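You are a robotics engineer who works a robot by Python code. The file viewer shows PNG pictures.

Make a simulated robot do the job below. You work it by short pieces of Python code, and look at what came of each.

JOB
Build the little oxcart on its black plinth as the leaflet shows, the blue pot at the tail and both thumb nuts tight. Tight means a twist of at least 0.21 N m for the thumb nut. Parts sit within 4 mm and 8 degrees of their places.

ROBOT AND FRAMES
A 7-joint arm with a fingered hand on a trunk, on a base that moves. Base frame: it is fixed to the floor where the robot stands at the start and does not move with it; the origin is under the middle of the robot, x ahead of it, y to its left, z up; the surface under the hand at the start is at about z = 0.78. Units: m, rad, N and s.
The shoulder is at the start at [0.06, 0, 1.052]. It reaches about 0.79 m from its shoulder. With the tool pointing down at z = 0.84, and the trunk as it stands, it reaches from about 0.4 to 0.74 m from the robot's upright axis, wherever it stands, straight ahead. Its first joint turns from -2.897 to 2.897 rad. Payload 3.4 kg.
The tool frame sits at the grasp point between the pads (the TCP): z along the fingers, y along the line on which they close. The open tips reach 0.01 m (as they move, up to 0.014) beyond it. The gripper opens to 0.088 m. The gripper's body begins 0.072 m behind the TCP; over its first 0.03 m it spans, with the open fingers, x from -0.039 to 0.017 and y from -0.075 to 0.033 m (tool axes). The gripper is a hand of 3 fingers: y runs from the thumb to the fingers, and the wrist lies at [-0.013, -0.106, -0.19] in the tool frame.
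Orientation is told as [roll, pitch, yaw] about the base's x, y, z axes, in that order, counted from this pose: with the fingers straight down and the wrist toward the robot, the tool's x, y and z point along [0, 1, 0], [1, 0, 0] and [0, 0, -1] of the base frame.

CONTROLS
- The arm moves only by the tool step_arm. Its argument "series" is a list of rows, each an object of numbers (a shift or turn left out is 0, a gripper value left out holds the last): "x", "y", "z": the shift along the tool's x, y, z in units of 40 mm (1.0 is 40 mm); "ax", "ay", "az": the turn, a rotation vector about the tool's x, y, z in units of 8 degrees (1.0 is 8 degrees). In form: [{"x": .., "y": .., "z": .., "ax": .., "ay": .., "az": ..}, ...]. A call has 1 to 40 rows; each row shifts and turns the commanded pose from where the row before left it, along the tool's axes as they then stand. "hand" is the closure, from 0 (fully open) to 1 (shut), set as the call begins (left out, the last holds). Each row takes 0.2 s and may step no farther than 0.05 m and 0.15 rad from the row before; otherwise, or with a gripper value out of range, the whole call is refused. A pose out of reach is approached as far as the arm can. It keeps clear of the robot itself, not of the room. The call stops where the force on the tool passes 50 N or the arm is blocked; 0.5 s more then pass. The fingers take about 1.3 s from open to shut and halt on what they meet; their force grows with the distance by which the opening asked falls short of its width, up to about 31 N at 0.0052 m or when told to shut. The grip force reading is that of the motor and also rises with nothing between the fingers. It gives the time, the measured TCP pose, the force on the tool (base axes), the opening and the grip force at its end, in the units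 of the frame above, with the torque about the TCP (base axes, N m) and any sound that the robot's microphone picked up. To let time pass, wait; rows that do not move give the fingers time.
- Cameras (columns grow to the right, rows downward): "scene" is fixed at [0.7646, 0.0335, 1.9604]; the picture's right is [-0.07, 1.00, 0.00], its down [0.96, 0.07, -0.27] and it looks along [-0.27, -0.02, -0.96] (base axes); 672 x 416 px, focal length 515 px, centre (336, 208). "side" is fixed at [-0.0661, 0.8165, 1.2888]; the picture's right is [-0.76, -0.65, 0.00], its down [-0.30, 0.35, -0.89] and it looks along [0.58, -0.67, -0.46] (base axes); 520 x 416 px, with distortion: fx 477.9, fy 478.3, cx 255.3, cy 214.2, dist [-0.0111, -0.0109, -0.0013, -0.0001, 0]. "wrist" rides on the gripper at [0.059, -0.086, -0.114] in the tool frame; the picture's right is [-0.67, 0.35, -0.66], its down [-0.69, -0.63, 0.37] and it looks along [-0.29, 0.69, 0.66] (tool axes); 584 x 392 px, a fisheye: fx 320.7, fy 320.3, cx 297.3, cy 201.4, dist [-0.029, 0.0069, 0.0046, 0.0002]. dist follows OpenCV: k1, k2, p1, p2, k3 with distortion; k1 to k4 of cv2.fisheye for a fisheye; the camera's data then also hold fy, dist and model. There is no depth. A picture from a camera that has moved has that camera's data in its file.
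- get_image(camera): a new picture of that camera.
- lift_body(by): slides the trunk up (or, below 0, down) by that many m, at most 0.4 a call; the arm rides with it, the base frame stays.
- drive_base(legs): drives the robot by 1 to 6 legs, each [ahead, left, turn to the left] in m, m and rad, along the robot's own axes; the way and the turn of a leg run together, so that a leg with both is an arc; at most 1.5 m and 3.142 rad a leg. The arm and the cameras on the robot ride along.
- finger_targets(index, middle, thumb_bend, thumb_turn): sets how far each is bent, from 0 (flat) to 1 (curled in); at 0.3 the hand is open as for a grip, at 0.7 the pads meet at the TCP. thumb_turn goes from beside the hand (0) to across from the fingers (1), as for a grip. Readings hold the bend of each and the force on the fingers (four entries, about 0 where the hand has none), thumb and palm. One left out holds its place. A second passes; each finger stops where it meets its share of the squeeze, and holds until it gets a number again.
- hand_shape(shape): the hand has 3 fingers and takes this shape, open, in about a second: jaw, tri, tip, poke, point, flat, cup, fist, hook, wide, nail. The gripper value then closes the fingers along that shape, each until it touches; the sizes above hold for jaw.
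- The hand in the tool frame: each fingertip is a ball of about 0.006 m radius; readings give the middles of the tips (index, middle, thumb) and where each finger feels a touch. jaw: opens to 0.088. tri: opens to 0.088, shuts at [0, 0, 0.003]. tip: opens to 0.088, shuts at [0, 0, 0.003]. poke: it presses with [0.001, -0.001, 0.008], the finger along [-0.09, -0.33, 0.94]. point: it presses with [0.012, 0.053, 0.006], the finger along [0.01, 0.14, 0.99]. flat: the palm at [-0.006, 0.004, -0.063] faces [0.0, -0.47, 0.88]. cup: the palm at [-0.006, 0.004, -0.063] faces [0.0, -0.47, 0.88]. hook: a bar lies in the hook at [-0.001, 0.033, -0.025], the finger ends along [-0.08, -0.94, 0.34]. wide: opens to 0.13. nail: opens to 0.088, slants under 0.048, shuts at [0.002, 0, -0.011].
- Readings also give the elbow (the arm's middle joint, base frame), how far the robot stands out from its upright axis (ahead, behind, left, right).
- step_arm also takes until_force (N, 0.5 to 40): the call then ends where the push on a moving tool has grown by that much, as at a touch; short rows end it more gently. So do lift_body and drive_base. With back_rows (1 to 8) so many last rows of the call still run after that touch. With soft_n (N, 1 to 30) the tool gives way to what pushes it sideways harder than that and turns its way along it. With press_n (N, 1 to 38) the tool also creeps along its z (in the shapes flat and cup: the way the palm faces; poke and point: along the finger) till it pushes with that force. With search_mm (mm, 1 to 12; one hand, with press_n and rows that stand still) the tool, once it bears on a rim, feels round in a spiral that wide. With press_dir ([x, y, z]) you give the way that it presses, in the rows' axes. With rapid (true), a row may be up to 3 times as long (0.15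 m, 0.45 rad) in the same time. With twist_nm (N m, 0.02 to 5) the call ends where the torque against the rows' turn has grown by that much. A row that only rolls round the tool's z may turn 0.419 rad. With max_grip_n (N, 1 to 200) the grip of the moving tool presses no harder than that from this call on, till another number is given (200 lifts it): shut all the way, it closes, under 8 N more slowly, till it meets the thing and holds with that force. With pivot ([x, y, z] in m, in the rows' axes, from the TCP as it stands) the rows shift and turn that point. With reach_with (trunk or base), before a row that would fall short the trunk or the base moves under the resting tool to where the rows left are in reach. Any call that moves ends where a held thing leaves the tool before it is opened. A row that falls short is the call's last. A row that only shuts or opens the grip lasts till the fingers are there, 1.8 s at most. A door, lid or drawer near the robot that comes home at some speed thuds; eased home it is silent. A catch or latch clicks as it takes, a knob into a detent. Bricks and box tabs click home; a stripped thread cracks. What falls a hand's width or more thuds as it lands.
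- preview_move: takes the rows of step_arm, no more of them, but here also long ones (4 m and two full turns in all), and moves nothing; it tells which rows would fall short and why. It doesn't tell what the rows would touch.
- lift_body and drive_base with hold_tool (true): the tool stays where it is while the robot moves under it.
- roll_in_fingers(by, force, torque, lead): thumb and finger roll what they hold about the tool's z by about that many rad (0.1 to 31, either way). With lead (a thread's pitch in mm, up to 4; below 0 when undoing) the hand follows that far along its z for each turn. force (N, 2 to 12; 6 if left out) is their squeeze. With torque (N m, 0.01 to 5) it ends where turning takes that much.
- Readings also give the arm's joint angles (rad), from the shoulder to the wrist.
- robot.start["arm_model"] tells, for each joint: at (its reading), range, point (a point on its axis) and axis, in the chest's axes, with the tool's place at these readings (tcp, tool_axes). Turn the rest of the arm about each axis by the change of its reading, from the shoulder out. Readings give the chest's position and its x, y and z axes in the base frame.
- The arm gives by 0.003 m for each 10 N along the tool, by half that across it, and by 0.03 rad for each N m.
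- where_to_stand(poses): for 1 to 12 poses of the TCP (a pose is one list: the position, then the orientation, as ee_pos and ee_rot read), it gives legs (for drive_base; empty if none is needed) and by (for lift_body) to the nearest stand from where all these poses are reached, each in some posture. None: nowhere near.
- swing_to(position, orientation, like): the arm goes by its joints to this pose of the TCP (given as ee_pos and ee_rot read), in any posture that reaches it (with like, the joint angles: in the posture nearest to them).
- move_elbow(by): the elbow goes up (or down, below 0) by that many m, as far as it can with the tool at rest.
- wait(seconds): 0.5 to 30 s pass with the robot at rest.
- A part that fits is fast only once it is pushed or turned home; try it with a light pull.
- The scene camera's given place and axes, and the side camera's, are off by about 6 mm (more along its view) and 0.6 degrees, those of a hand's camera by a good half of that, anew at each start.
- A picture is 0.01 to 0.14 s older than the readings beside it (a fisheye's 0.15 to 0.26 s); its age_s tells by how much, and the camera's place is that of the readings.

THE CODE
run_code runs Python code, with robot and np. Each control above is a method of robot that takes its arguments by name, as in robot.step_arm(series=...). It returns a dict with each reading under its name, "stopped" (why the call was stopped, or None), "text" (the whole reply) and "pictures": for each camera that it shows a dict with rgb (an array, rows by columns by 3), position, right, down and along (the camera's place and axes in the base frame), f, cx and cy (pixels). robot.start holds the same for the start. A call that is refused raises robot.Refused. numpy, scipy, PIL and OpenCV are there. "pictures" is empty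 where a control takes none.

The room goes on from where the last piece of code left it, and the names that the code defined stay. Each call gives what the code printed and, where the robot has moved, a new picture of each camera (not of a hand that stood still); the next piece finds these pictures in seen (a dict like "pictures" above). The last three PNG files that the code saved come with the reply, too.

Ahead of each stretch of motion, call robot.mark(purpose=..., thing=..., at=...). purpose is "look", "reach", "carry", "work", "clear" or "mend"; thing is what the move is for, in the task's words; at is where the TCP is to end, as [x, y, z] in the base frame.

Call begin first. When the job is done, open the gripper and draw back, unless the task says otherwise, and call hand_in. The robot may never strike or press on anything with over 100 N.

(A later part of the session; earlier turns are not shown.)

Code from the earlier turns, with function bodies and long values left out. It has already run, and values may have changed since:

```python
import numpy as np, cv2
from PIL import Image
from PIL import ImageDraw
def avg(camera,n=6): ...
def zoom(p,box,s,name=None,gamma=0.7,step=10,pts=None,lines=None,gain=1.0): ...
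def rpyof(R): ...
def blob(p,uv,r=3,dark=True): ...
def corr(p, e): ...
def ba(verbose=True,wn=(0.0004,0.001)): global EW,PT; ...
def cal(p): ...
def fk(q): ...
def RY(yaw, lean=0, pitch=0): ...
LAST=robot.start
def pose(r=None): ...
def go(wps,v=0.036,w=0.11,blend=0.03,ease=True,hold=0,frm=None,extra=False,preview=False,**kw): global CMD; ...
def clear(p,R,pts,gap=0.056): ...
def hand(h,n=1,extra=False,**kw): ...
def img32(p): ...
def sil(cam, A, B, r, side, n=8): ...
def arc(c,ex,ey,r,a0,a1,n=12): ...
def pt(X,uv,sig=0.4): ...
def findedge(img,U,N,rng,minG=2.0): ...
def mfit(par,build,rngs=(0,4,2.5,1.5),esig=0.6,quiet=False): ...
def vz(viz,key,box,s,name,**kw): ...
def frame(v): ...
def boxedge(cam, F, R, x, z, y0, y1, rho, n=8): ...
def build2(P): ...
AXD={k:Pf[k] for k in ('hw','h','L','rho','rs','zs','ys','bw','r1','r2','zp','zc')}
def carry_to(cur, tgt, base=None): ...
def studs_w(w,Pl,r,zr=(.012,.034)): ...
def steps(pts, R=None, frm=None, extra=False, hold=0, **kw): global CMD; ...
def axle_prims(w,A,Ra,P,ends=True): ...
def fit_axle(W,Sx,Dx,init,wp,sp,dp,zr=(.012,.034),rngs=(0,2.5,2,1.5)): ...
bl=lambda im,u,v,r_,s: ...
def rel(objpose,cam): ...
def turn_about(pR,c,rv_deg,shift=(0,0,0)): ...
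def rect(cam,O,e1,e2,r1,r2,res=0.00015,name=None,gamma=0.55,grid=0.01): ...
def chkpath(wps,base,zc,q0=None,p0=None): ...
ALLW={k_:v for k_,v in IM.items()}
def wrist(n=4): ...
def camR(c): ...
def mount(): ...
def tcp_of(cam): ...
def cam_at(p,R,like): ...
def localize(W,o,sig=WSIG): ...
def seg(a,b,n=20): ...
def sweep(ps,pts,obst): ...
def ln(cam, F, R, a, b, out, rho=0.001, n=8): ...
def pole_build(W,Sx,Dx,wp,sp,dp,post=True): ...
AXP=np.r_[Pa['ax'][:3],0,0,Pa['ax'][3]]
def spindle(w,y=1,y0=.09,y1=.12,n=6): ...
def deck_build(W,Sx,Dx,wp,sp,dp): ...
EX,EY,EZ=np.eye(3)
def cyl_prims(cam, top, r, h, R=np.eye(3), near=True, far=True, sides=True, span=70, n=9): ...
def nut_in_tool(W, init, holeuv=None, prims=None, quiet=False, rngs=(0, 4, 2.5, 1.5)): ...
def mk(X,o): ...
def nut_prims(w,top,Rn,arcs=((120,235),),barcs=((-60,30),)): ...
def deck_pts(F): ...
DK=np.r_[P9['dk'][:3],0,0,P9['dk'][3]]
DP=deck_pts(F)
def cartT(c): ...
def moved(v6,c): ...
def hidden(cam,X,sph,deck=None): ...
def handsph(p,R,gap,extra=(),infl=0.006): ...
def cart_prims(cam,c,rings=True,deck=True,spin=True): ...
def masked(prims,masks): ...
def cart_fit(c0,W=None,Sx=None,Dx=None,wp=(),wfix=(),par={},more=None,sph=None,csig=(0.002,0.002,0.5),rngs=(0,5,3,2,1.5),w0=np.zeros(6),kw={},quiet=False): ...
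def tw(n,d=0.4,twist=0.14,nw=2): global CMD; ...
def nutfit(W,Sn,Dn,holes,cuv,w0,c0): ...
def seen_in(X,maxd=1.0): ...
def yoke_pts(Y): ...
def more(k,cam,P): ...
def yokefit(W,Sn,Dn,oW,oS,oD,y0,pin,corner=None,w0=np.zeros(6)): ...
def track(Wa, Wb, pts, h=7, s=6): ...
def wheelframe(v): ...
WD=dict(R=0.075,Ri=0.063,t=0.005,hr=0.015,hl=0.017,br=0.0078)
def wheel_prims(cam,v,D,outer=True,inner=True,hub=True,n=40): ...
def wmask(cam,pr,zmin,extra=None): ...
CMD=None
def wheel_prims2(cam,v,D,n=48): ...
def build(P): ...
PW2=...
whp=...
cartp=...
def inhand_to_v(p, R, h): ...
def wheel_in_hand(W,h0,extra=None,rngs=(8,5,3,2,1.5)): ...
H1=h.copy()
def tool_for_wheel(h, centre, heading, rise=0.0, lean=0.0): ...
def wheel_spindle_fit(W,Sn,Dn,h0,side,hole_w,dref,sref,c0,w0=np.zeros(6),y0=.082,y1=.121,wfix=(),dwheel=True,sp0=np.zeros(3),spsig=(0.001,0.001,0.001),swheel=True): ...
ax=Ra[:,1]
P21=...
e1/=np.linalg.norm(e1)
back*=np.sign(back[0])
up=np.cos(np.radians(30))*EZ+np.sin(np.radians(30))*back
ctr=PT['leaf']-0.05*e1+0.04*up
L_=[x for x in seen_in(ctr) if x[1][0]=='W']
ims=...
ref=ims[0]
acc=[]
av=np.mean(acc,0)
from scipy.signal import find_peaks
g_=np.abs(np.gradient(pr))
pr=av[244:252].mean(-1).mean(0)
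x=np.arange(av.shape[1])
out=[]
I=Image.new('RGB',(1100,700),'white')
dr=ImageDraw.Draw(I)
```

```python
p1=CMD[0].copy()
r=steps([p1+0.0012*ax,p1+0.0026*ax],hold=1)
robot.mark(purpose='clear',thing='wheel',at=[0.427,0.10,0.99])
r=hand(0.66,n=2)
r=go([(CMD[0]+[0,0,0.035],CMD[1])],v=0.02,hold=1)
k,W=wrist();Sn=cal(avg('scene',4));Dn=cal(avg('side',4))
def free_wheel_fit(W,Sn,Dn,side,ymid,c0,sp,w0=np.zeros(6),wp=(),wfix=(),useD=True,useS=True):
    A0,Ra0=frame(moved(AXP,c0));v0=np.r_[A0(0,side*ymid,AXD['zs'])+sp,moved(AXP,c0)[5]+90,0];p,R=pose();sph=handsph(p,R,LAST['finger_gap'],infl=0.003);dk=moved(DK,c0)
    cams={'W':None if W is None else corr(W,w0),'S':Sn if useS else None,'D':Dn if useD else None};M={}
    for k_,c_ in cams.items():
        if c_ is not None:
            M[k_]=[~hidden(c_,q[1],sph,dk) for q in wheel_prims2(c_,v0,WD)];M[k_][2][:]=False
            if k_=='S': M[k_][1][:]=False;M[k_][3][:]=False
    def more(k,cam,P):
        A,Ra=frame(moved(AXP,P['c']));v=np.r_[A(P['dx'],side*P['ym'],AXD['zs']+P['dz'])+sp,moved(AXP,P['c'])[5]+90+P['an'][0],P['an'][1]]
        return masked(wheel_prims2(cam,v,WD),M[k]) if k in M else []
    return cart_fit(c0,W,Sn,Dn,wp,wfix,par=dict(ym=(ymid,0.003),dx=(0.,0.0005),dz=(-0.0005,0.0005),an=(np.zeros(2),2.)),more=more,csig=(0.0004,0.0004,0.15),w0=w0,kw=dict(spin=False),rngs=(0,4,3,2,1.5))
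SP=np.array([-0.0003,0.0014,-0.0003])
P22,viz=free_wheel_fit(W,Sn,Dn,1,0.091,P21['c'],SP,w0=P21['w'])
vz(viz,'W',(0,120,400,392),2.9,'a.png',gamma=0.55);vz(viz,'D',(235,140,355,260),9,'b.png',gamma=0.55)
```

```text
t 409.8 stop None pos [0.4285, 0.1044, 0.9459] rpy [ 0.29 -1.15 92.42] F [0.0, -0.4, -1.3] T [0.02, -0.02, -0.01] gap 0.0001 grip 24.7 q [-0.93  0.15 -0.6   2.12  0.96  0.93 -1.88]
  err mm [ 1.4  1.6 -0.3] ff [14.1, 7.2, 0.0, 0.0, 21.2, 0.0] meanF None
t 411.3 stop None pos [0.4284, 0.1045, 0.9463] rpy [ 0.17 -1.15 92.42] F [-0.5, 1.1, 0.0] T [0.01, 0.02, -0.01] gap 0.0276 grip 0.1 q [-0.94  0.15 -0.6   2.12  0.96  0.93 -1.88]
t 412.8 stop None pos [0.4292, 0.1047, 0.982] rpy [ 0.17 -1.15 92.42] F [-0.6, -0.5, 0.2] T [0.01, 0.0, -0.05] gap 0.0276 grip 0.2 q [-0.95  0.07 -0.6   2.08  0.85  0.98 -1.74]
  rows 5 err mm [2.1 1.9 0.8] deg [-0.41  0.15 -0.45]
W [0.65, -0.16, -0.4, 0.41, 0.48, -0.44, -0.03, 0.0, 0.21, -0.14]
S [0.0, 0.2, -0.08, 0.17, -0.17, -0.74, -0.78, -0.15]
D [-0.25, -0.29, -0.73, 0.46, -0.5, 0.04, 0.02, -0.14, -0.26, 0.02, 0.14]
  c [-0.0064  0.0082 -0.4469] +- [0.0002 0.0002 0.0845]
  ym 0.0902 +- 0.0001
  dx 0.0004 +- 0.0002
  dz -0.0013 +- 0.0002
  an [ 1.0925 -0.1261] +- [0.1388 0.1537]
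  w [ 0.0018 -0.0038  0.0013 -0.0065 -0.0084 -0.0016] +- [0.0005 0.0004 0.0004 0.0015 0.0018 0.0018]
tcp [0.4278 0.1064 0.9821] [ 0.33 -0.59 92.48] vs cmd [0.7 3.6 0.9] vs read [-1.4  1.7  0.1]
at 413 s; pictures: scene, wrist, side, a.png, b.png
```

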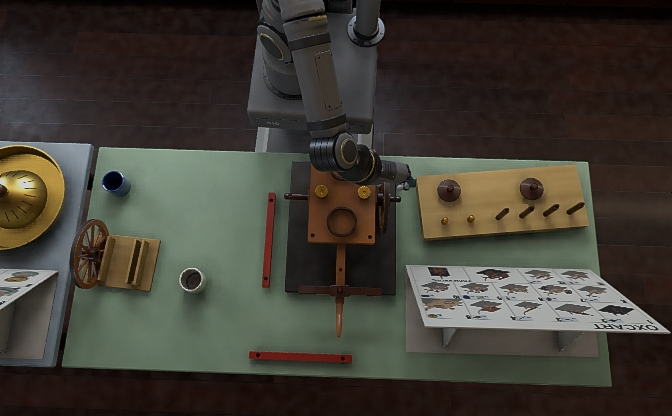

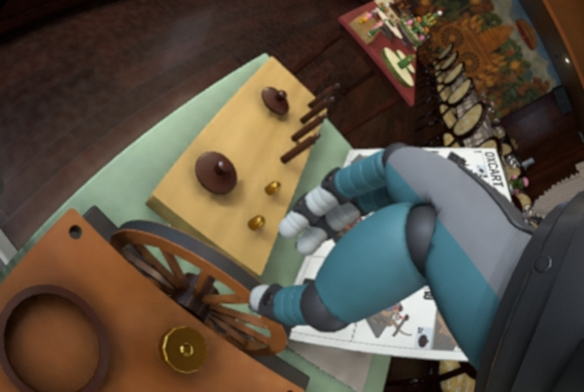

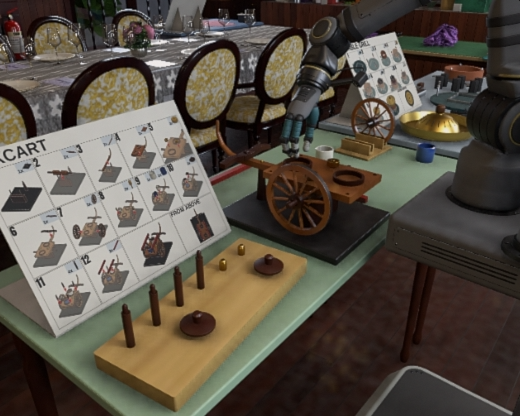

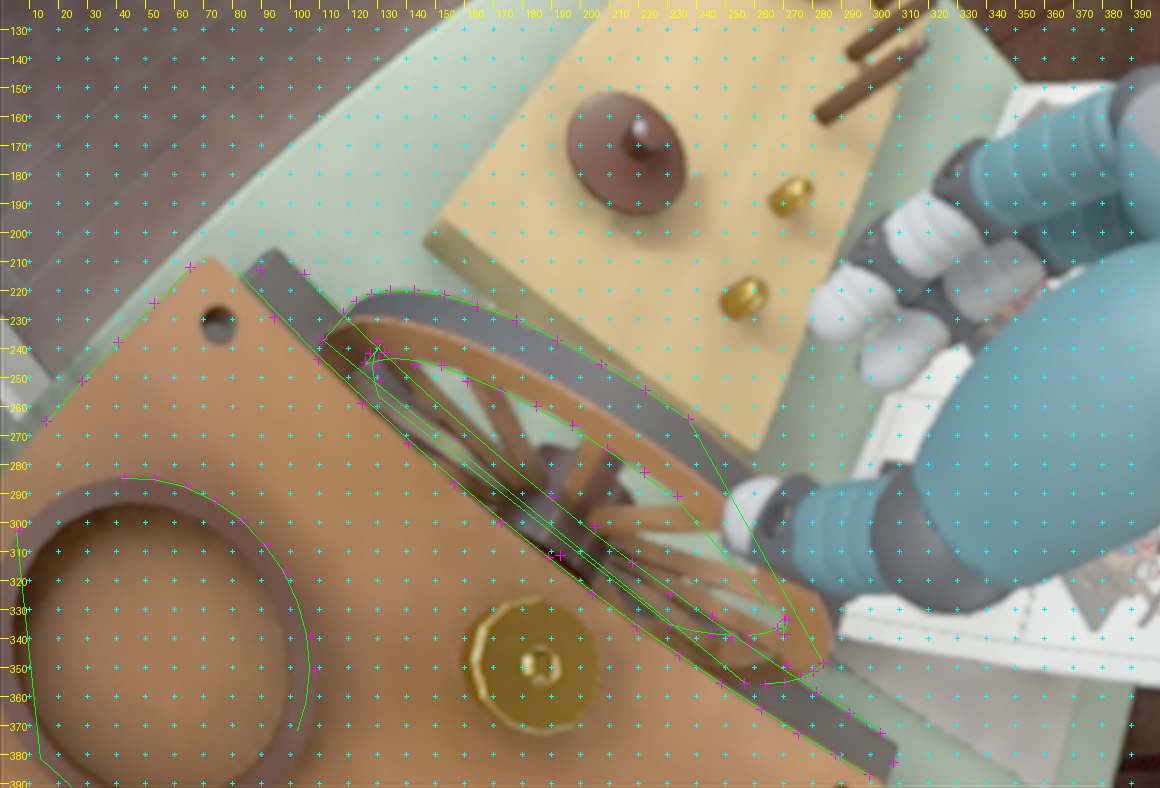

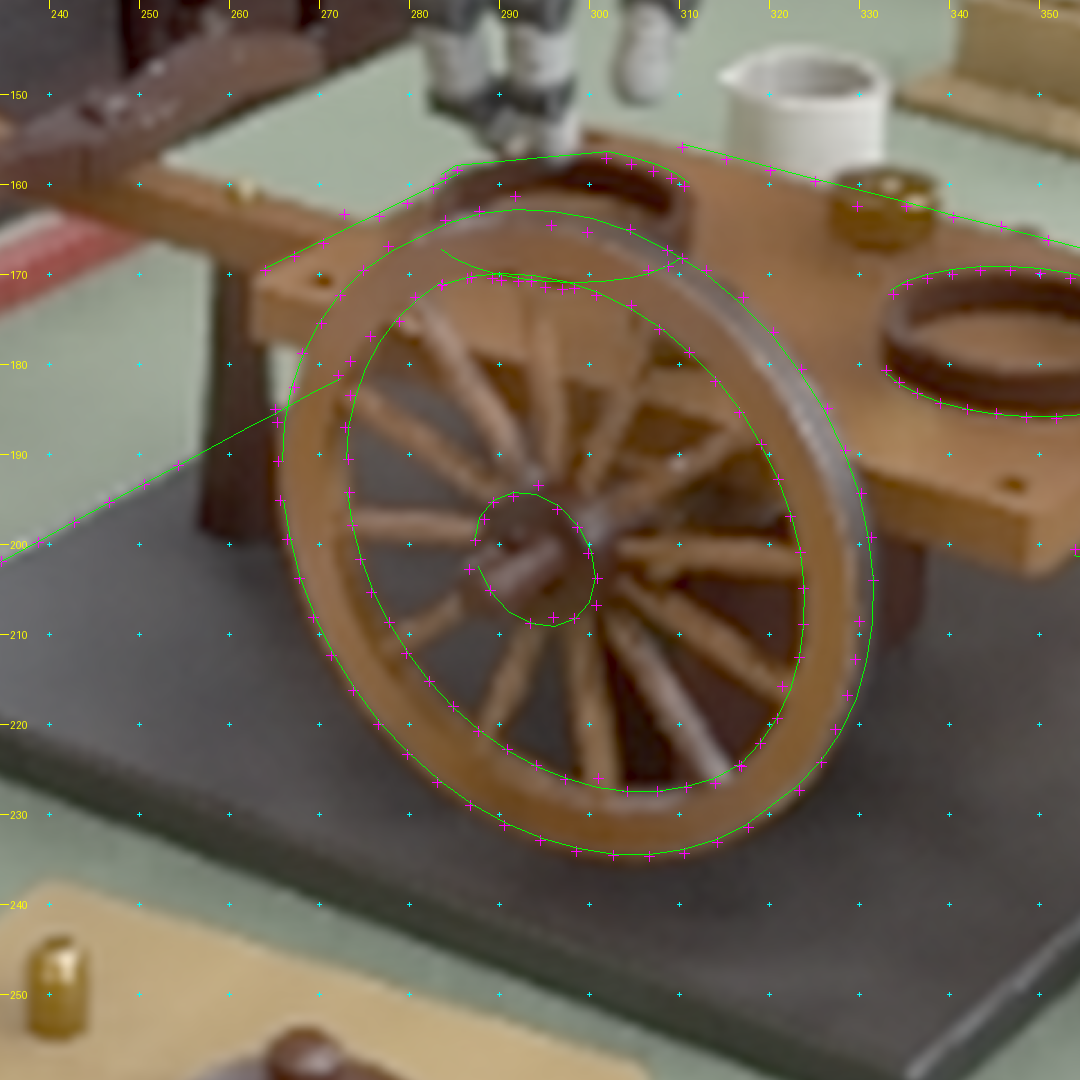

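```python
CC=P22['c'].copy()
Rw=RY(-92.2);w2=PW2['v2'][:3];hov=w2+0.0015*Rw[:,0]+np.array([-0.0013,-0.0016,0.0722+0.024-0.0014])
wps=[(np.array([0.45,0.03,1.02]),RY(65)),(np.array([0.53,-0.22,1.02]),RY(-15)),(np.array([0.588,-0.47,1.0]),RY(-85)),(hov+[0,0,0.022],Rw),(hov,Rw)]
go(wps,preview=True,w=0.14)
robot.mark(purpose='reach',thing='second wheel',at=[0.596,-0.522,0.932])
r=go(wps,hold=2,w=0.14)
k,W=wrist();Sn=cal(avg('scene',4));Dn=cal(avg('side',4))
sph=handsph(*pose(),0.03,infl=0.002);m2=wmask(W,wheel_prims2(W,PW2['v2'],WD),0.826,sph)
def build(P):
    w=corr(W,P['w']);return [('W',w,masked(wheel_prims2(w,P['v2'],WD),m2))]
PW3,viz=mfit(dict(w=(np.zeros(6),[.003,.003,.003,.003,.003,.003]),v2=(PW2['v2'],[.0004,.0005,.0004,0.4,0.5])),build,rngs=(6,4,2.5,1.5))
vz(viz,'W',(90,125,350,365),4.5,'a.png')
w=corr(W,PW3['w']);p,R=tcp_of(w);print(p,np.degrees(rpyof(R)),'vs cmd',p-CMD[0],'in tool',R.T@(PW3['v2'][:3]-p),R.T@wheelframe(PW3['v2'])[3])
```

```text
26 every row is in reach
fingertips at the last pose, as now bent (base frame): [[0.6, -0.543, 0.952], [0.586, -0.543, 0.952], [0.597, -0.501, 0.952]]
t 418.6 stop None pos [0.5962, -0.5227, 0.9554] rpy [ -0.34   0.17 -92.48] F [-0.7, 0.5, 1.0] T [-0.02, 0.01, -0.04] gap 0.0276 grip 0.0 q [ 0.34  0.97 -0.54  0.87 -0.12  1.02  1.08]
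  rows 28 err mm [-0.5  0.2  0.1] deg [ 0.19  0.34 -0.27]
W [-0.01, -0.18, 0.06, -0.15]
  w [-0.0006 -0.0019 -0.0019  0.0002  0.      0.0005] +- [0.0008 0.0008 0.0006 0.0028 0.0028 0.0029]
  v2 [ 0.5965 -0.5213  0.8604 87.9668 -0.0783] +- [0.0004 0.0005 0.0004 0.1843 0.2147]
[ 0.5985 -0.5227  0.956 ] [ -0.1804   0.1615 -92.5921] vs cmd [0.0018 0.0002 0.0007] in tool [-0.0018 -0.001   0.0956] [-0.0097 -0.9999  0.0042]
at 419 s; pictures: scene, wrist, side, a.png
```

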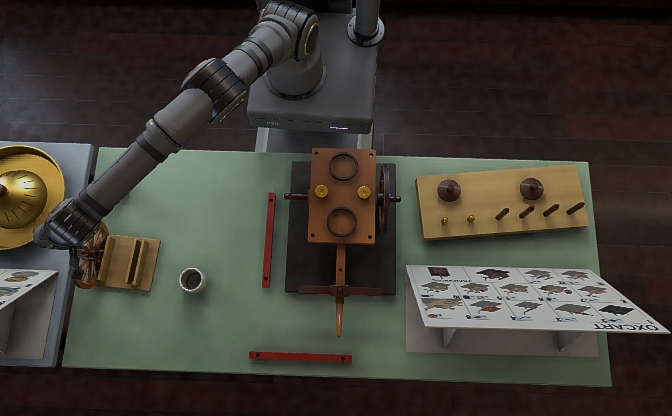

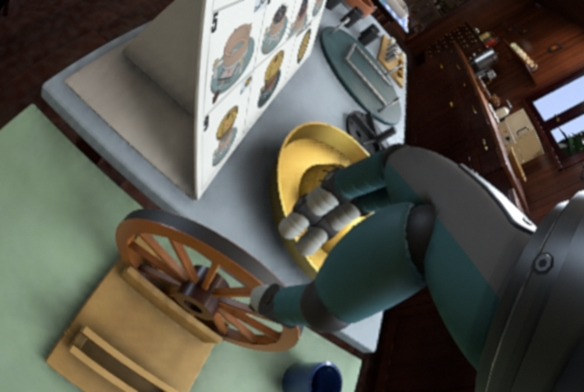

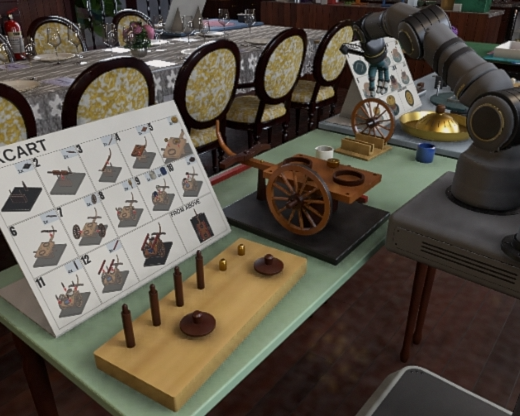

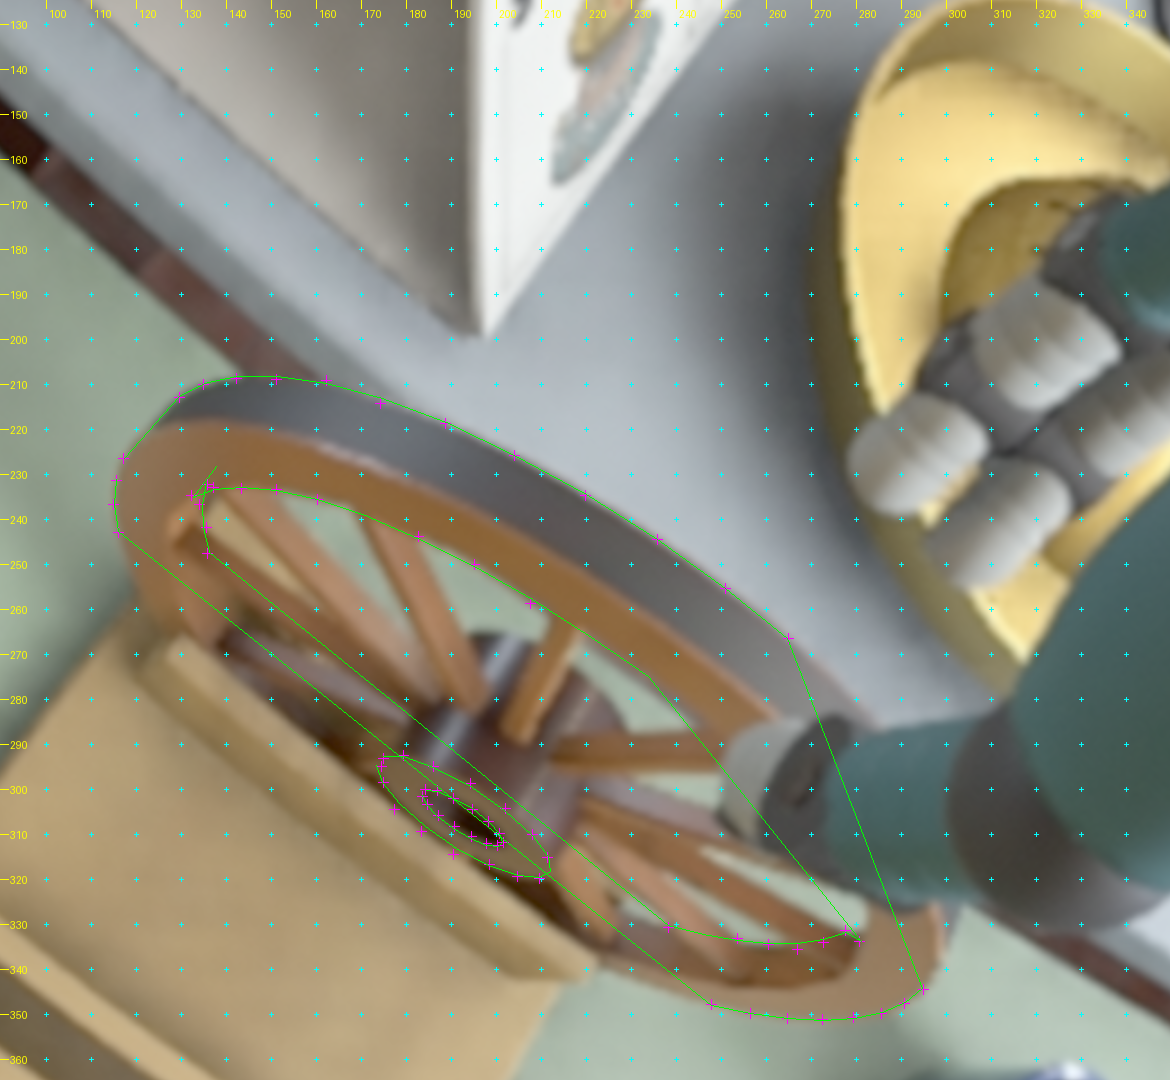

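```python
p0,Rc=CMD;tg=p0+Rc@np.array([-0.0003,0.0002,0.0236]);Rc=RY(-91.8)
r=go([(tg,Rc)],v=0.009,until_force=3.5,hold=1)
if not r['stopped']:
    r=hand(1.0,n=2,max_grip_n=22);print(r['finger forces'],r['fingertips'],r['touch'],r.get('mean force'))
    if r['finger forces'][4]>10:
        robot.mark(purpose='carry',thing='second wheel',at=[0.438,-0.08,0.946])
        r=go([(tg+[0,0,0.055],Rc)],v=0.012,hold=1)
k,W=wrist();Sn=cal(avg('scene',4));Dn=cal(avg('side',4))
H2,viz=wheel_in_hand(W,H1);vz(viz,'W',(90,150,390,390),4,'a.png')
```

```text
t 420.1 stop None pos [0.596, -0.5242, 0.932] rpy [  0.     0.06 -91.96] F [-0.8, 0.1, 0.1] T [0.01, 0.01, 0.01] gap 0.0276 grip 0.1 q [ 0.33  0.99 -0.54  0.92 -0.13  0.95  1.09]
  rows 6 err mm [-0.4 -1.1  0.3] deg [ 0.06 -0.   -0.16]
t 421.8 stop None pos [0.5955, -0.5234, 0.9315] rpy [  0.     0.06 -92.07] F [0.4, -0.6, -0.7] T [-0.04, 0.02, 0.02] gap 0.0037 grip 21.9 q [ 0.33  0.99 -0.54  0.92 -0.13  0.95  1.09]
[13.4, 7.9, 0.0, 0.0, 21.3, 0.0] [[0.0066, 0.0082, 0.0034], [-0.0093, 0.0092, 0.0029], [0.0004, -0.0083, 0.0023]] [[0.0055, 0.0046, 0.0025], [-0.0085, 0.0067, 0.0032], [0.0003, -0.0051, 0.0012]] [-0.04, 0.02, 0.05]
t 423.7 stop None pos [0.5955, -0.522, 0.9872] rpy [  0.     0.06 -91.96] F [-0.3, -0.7, 0.1] T [0.0, 0.02, 0.01] gap 0.0037 grip 22.3 q [ 0.36  0.95 -0.53  0.8  -0.12  1.09  1.03]
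  rows 8 err mm [-0.9  1.1  0.5] deg [ 0.06 -0.   -0.16]
W [0.1, 0.02, -0.05, -0.27]
  h [-0.0022 -0.0012  0.0711  0.071   1.8296] +- [0.0001 0.0001 0.0003 0.0919 0.0949]
at 424 s; pictures: scene, wrist, side, a.png
```

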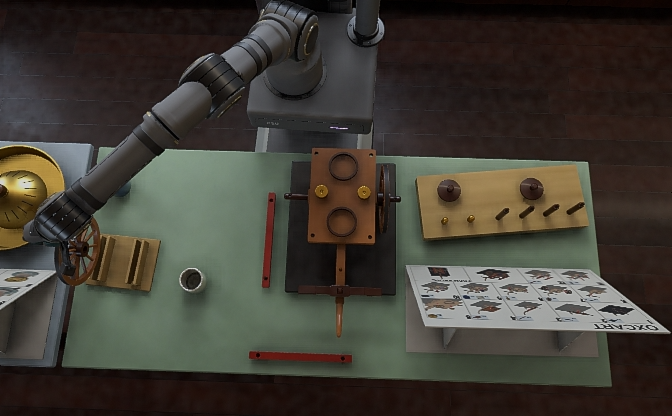

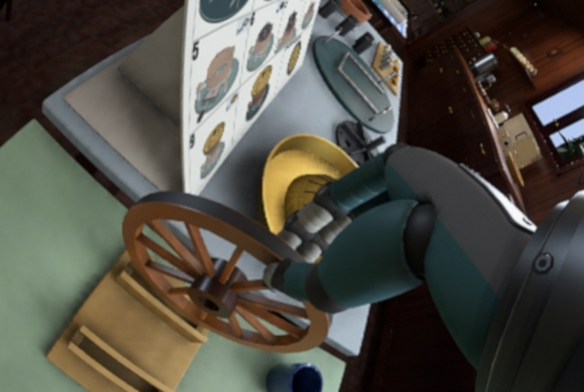

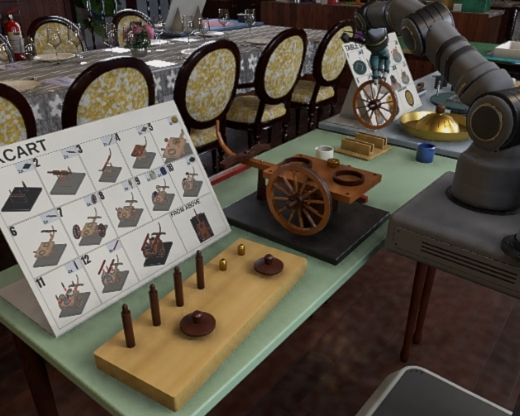

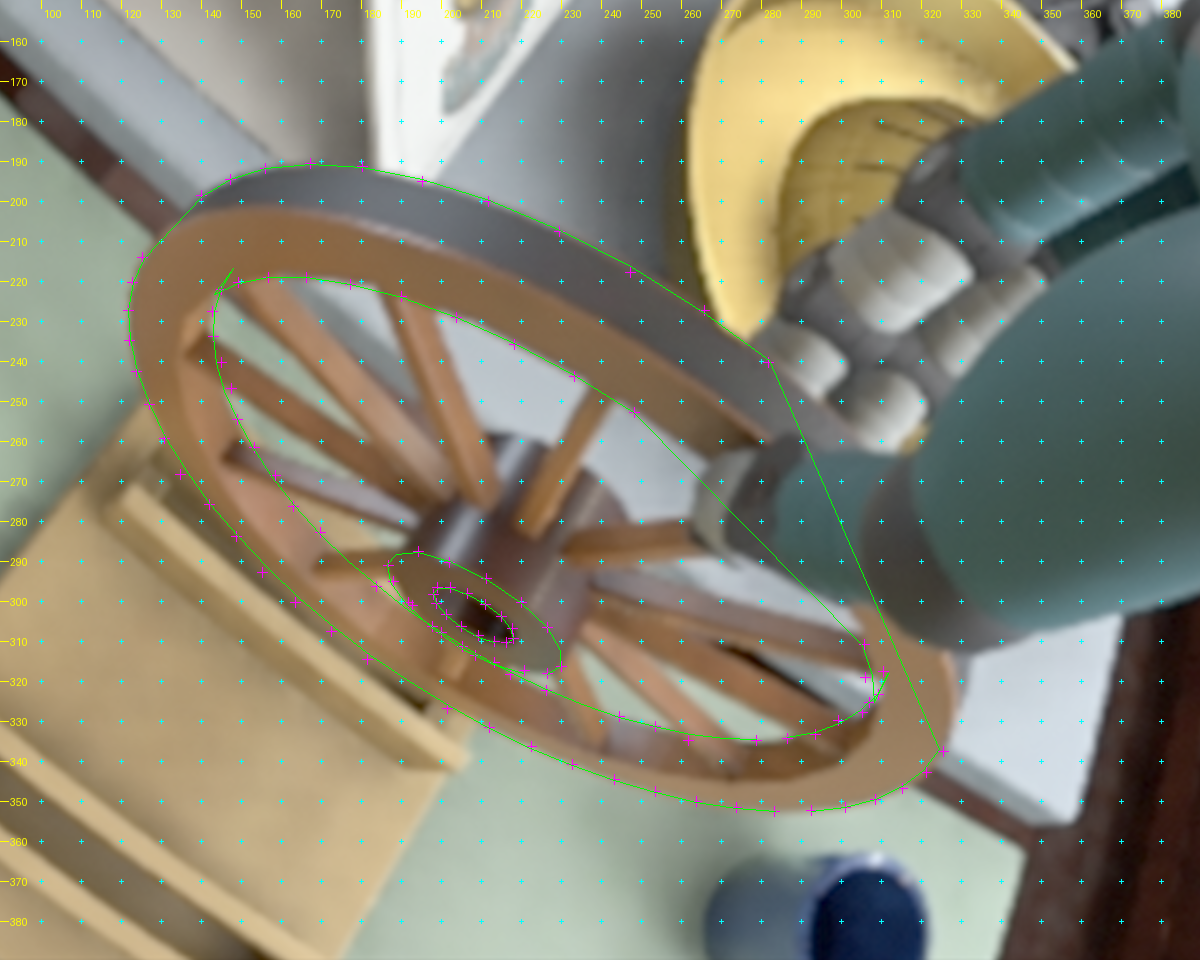

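```python
AX=moved(AXP,CC);A,Ra=frame(AX);YW=AX[5]-90
tg,RR=tool_for_wheel(H2,A(0,-0.150,AXD['zs'])+SP,YW);print(inhand_to_v(tg,RR,H2));tg=tg-[0.0005,0.002,0.0003]
p0,Rc=CMD
wps=[(p0+[-0.003,0.008,0.022],Rc),(np.array([0.50,-0.33,1.005]),RY(-90)),(tg+[0.004,-0.06,0.02],RR),(tg+[0,-0.025,0.0],RR),(tg,RR)]
ps=go(wps,preview=True,v=0.03,blend=0.02)
rackp=np.array([(x,y,0.822) for x in np.linspace(0.545,0.655,6) for y in (-0.53,-0.51,-0.45,-0.43)]);railp=np.array([PT['r1a']+t*(PT['r1b']-PT['r1a']) for t in np.linspace(-.1,1.1,30)])
for k_,v_ in sweep(ps,whp,dict(cart=cartp,rack=rackp,rail=railp,pot=np.array([[0.631,-0.307,0.827]]))).items(): print(k_,v_)
r=go(wps,v=0.03,blend=0.02,hold=3)
k,W=wrist();Sn=cal(avg('scene',4));Dn=cal(avg('side',4))
zoom(W,(0,120,400,392),2.9,'a.png',gamma=0.55);zoom(Dn,(315,115,395,205),11,'b.png',gamma=0.55);zoom(Sn,(245,150,325,245),11,'c.png')
```

```text
[  0.4397  -0.1374   0.8758 -87.5831   0.    ]
17 every row is in reach
fingertips at the last pose, as now bent (base frame): [[0.448, -0.145, 0.944], [0.434, -0.146, 0.944], [0.442, -0.129, 0.944]]
cart [405, 388, 361, 334, 307, 281, 254, 229, 203, 177, 150, 123, 96, 70, 47, 26, 17]
rack [28, 39, 44, 39, 37, 45, 64, 86, 110, 132, 156, 181, 206, 231, 256, 277, 289]
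rail [368, 353, 327, 302, 277, 252, 227, 202, 177, 151, 125, 100, 74, 48, 20, 8, 10]
pot [210, 195, 172, 150, 129, 112, 100, 95, 95, 99, 108, 123, 141, 161, 178, 195, 204]
t 427.8 stop None pos [0.4424, -0.1367, 0.9467] rpy [  0.17  -1.95 -87.89] F [0.1, -0.4, -1.0] T [0.01, -0.02, -0.02] gap 0.0037 grip 22.4 q [-0.74  0.04 -0.42  2.24 -0.69  1.18  2.23]
  rows 20 err mm [1.  1.6 0.1] deg [-0.11 -0.18 -0.37]
at 428 s; pictures: scene, wrist, side, a.png, b.png, c.png
```

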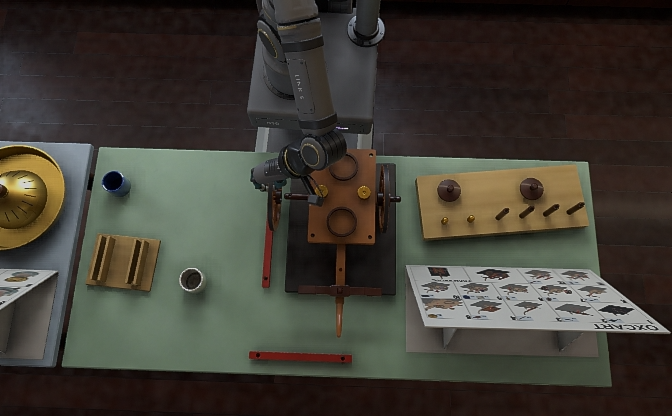

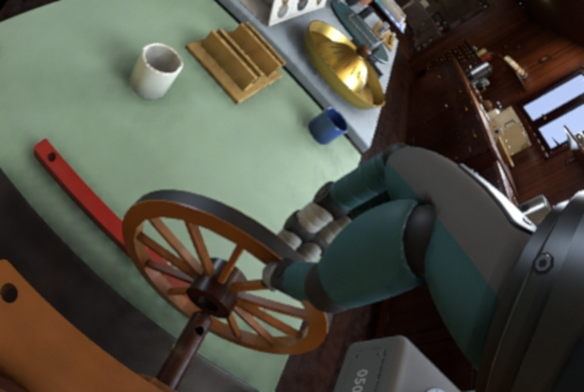

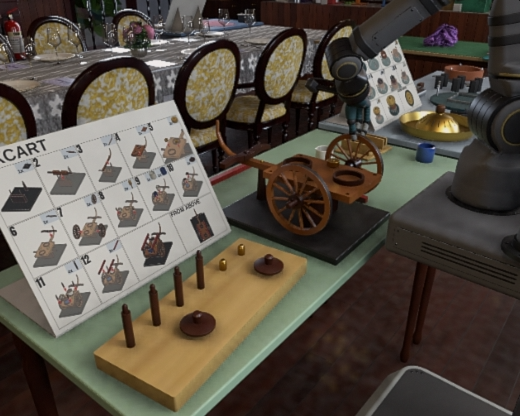

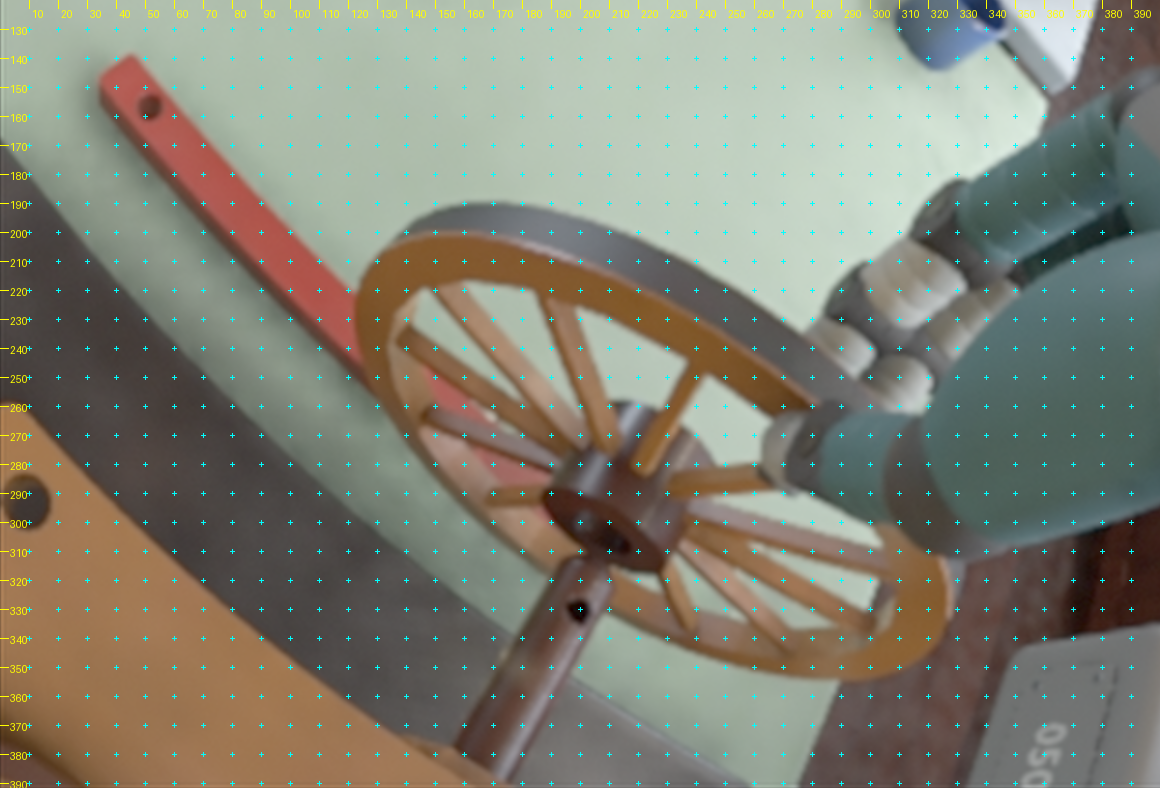

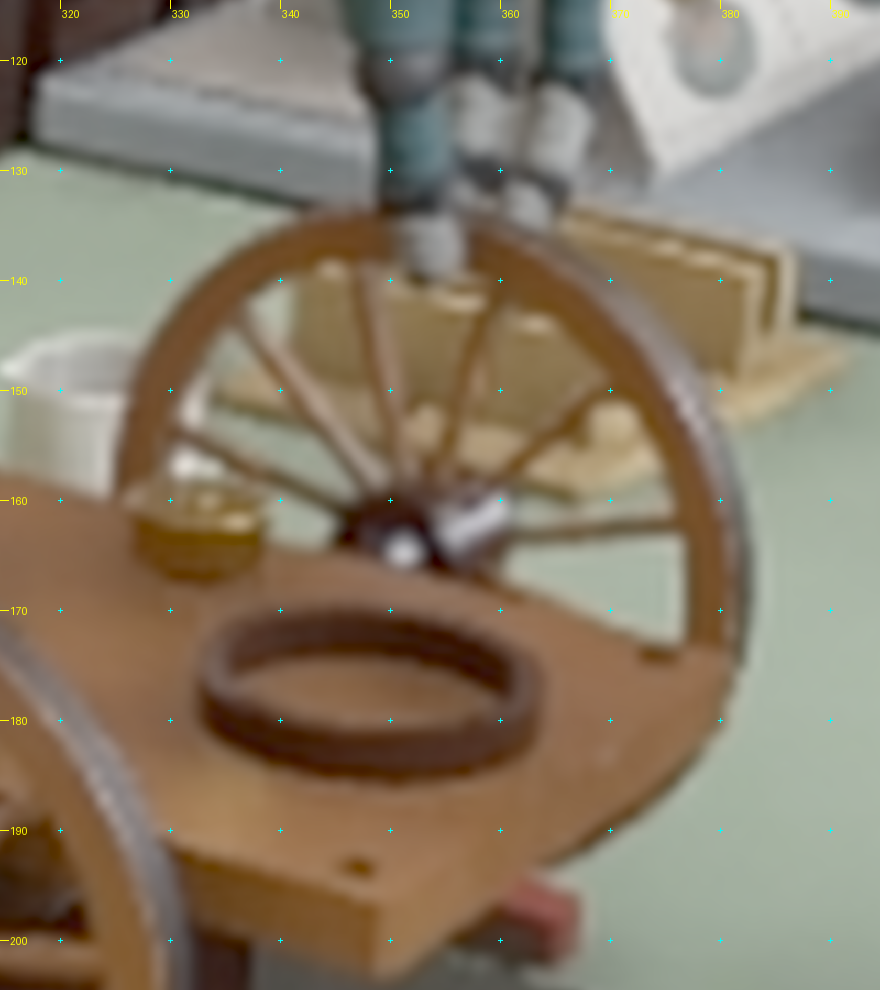

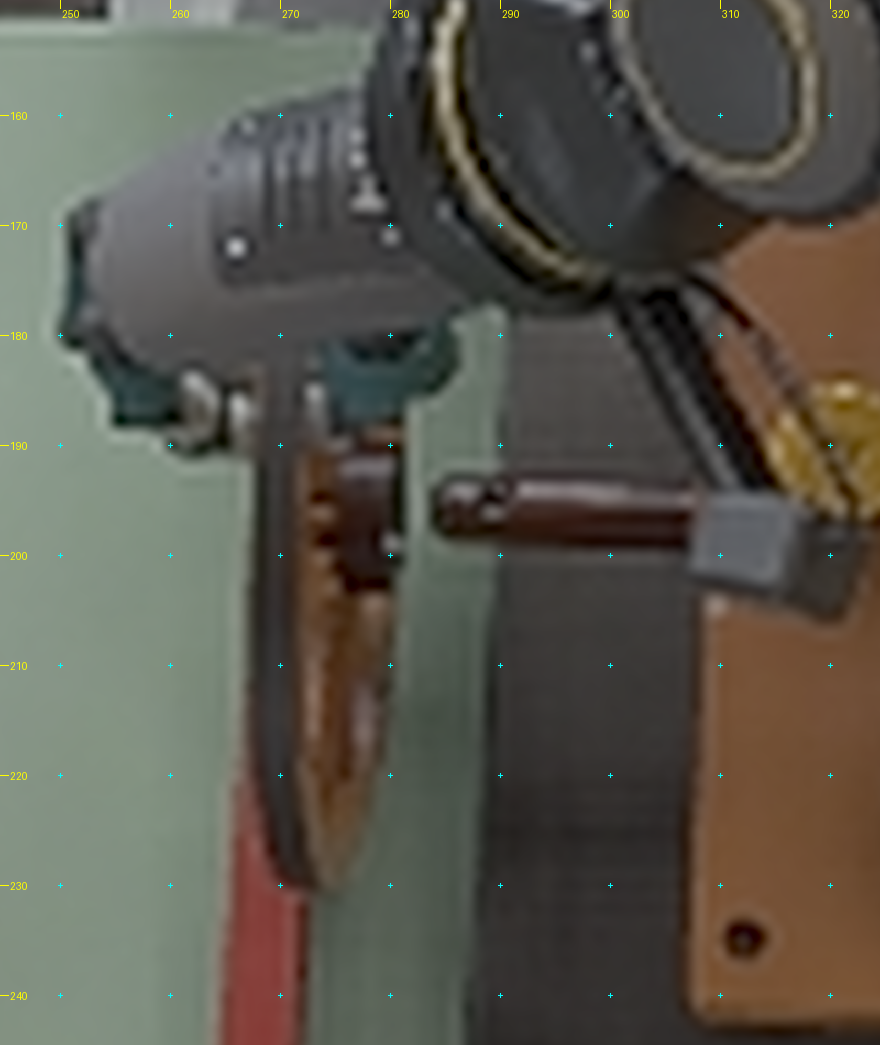

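```python
hw=blob(W,(199.3,330),5);print(hw)
srefR=[(.127,0,(283.8,195.5),0.4),(.085,0,(303.7,196.4),0.5)]
T,Rz=cartT(CC)
P23,viz=wheel_spindle_fit(W,Sn,Dn,H2,-1,hw,[],srefR,CC,wfix=[(PT['r1b'],blob(W,(51.5,156.5),6),1.0),(PT['tab1'],(361,155),2.0),(T(DP['3']),(9,293),1.0)],sp0=SP,spsig=(0.0006,0.0006,0.0003))
vz(viz,'W',(0,120,400,392),2.9,'a.png',gamma=0.55);vz(viz,'D',(315,115,395,205),11,'b.png',gamma=0.55);vz(viz,'S',(245,150,325,245),11,'c.png')
```

```text
(np.float64(198.82), np.float64(330.12))
W [-0.19, 0.12, -0.22, [0.6, -0.6], [1.5, -0.7], [0.2, -1.2], 0.04, 0.17, 0.06, -0.31, -1.53, 0.24, [0.4, -0.1]]
S [0.16, 0.04, -0.13, -0.11, 0.19, -0.43, -0.01, -0.83, -0.78, -0.75, -0.16, [0.6, 0.3], [-0.2, -0.1]]
D [-0.23, -0.32, -0.61, 0.54, -0.59, 0.03, 0.04, -0.09, -0.05, 0.08, 0.04, -0.38]
  c [-0.0064  0.0081 -0.3248] +- [0.0002 0.0001 0.0804]
  v [  0.4423  -0.135    0.8759 -88.8749  -0.3715] +- [0.0002 0.0002 0.0003 0.1274 0.1175]
  sp [ 0.0003  0.0015 -0.0005] +- [0.0003 0.0003 0.0003]
  rs 0.0065 +- 0.0001
  w [ 0.     -0.0011  0.0003 -0.0053 -0.0031 -0.0006] +- [0.0005 0.0004 0.0003 0.0017 0.0021 0.002 ]
tcp [ 0.4438 -0.135   0.9461] [  0.14  -1.53 -87.95] vs cmd [ 2.4  3.3 -0.5] vs read [ 1.4  1.7 -0.6]
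hub inner face [   2.1 -134.6    0.3] outer [   1.5 -160.9    0.2] axis yaw err -1.41 rise(+y) 0.37
centre in tool [-0.0017 -0.0019  0.0702]
at 428 s; pictures: a.png, b.png, c.png
```

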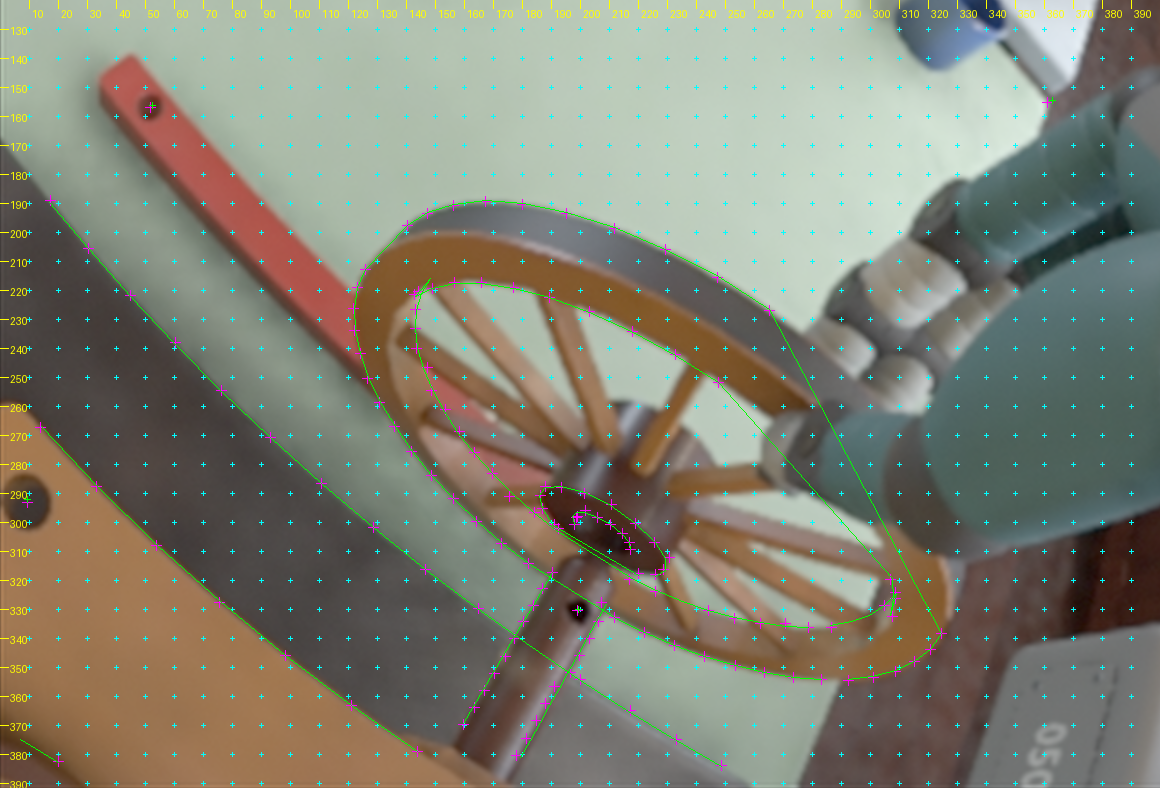

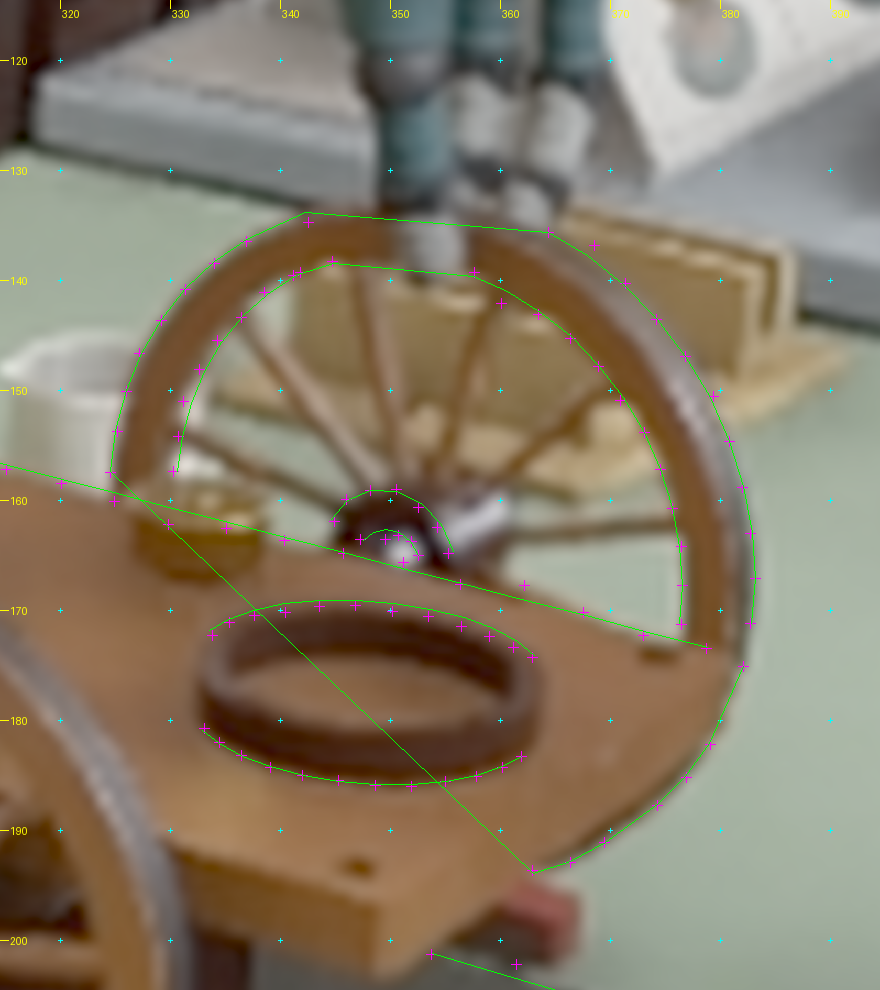

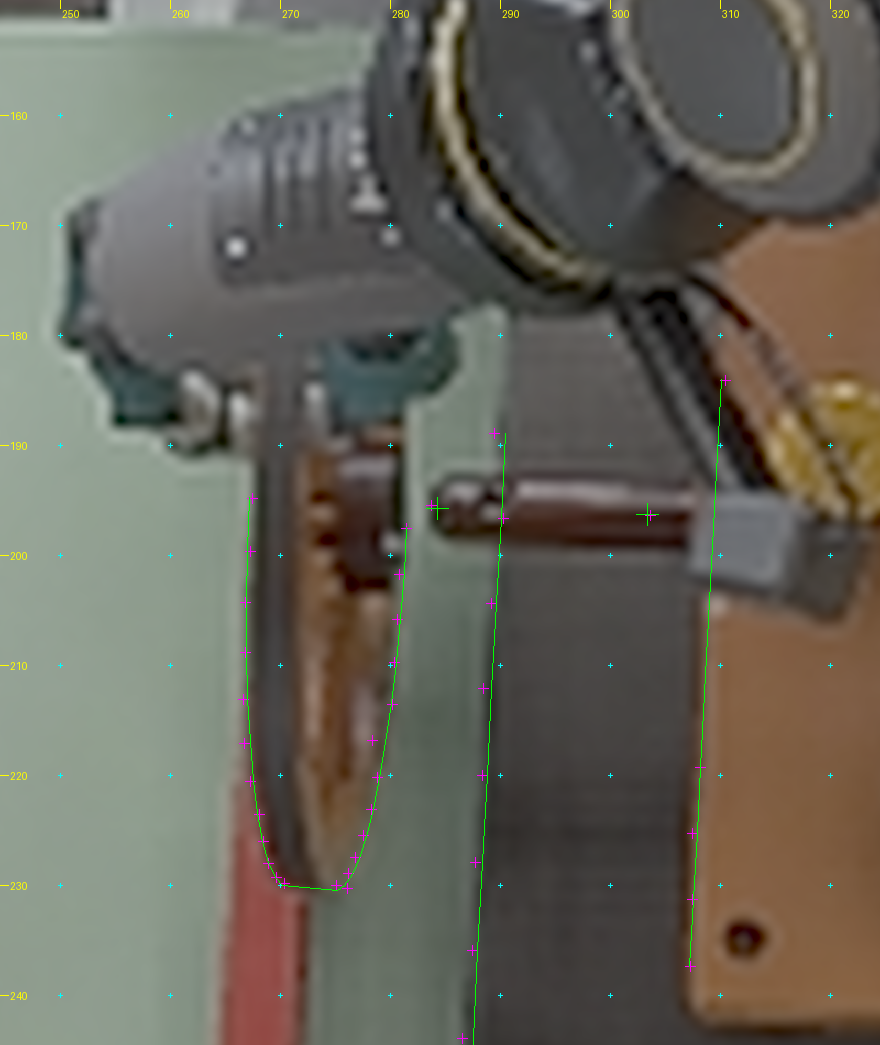

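```python
A,Ra=frame(moved(AXP,P23['c']+[0,0,0.15]));ax=Ra[:,1]
cen=CMD[0]+(P23['v'][:3]-P23['p'])
p1,R1=turn_about(CMD,cen,-0.37*Ra[:,0]+1.5*EZ,-0.0017*Ra[:,0]-0.0003*EZ)
ds=[0.001,0.004,0.006,0.0075,0.009,0.0105,0.0125,0.015,0.018,0.0215,0.025,0.029,0.033,0.037,0.041,0.045,0.049,0.0525,0.055,0.0567]
r=steps([p1+d*ax for d in ds],R=R1,until_force=3.5,hold=1)
k,W=wrist();Sn=cal(avg('scene',4));Dn=cal(avg('side',4))
P24,viz=free_wheel_fit(W,Sn,Dn,-1,0.091,P23['c'],SP+[0.0005,0,0],w0=P23['w'])
vz(viz,'W',(0,120,400,392),2.9,'a.png',gamma=0.55);vz(viz,'S',(265,150,345,245),11,'c.png')
```

```text
t 432.7 stop None pos [0.4379, -0.0795, 0.9479] rpy [  0.17  -2.01 -86.29] F [0.8, 0.0, -2.1] T [-0.01, -0.01, 0.01] gap 0.0017 grip 22.3 q [-0.82  0.1  -0.32  2.17 -0.61  1.26  2.3 ]
  err mm [0.9 1.7 1.6] ff [11.4, 6.3, 0.0, 0.1, 17.7, 0.1] meanF None
W [0.12, 0.13, -0.16, 0.94, -0.32, -0.14, 0.26, -0.29]
S [0.09, 0.21, -0.08, 0.2, 0.24, -1.03, -0.81, -0.78, -0.1]
D [-0.31, -0.36, -0.7, 0.63, -0.7, 0.08, -0.02, -0.13, 0.14, -0.04]
  c [-0.0065  0.0081 -0.4061] +- [0.0002 0.0002 0.0885]
  ym 0.0894 +- 0.0002
  dx -0.0002 +- 0.0002
  dz -0.0006 +- 0.0003
  an [-0.4654  2.1878] +- [0.1699 0.1909]
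  w [-0.0016 -0.0019 -0.0009 -0.0072  0.0002 -0.0011] +- [0.0004 0.0003 0.0003 0.0015 0.0017 0.0015]
tcp [ 0.4395 -0.0785  0.9467] [  0.05  -1.64 -86.73] vs cmd [2.5 2.7 0.4] vs read [ 1.6  1.  -1.2]
at 433 s; pictures: scene, wrist, side, a.png, c.png
```

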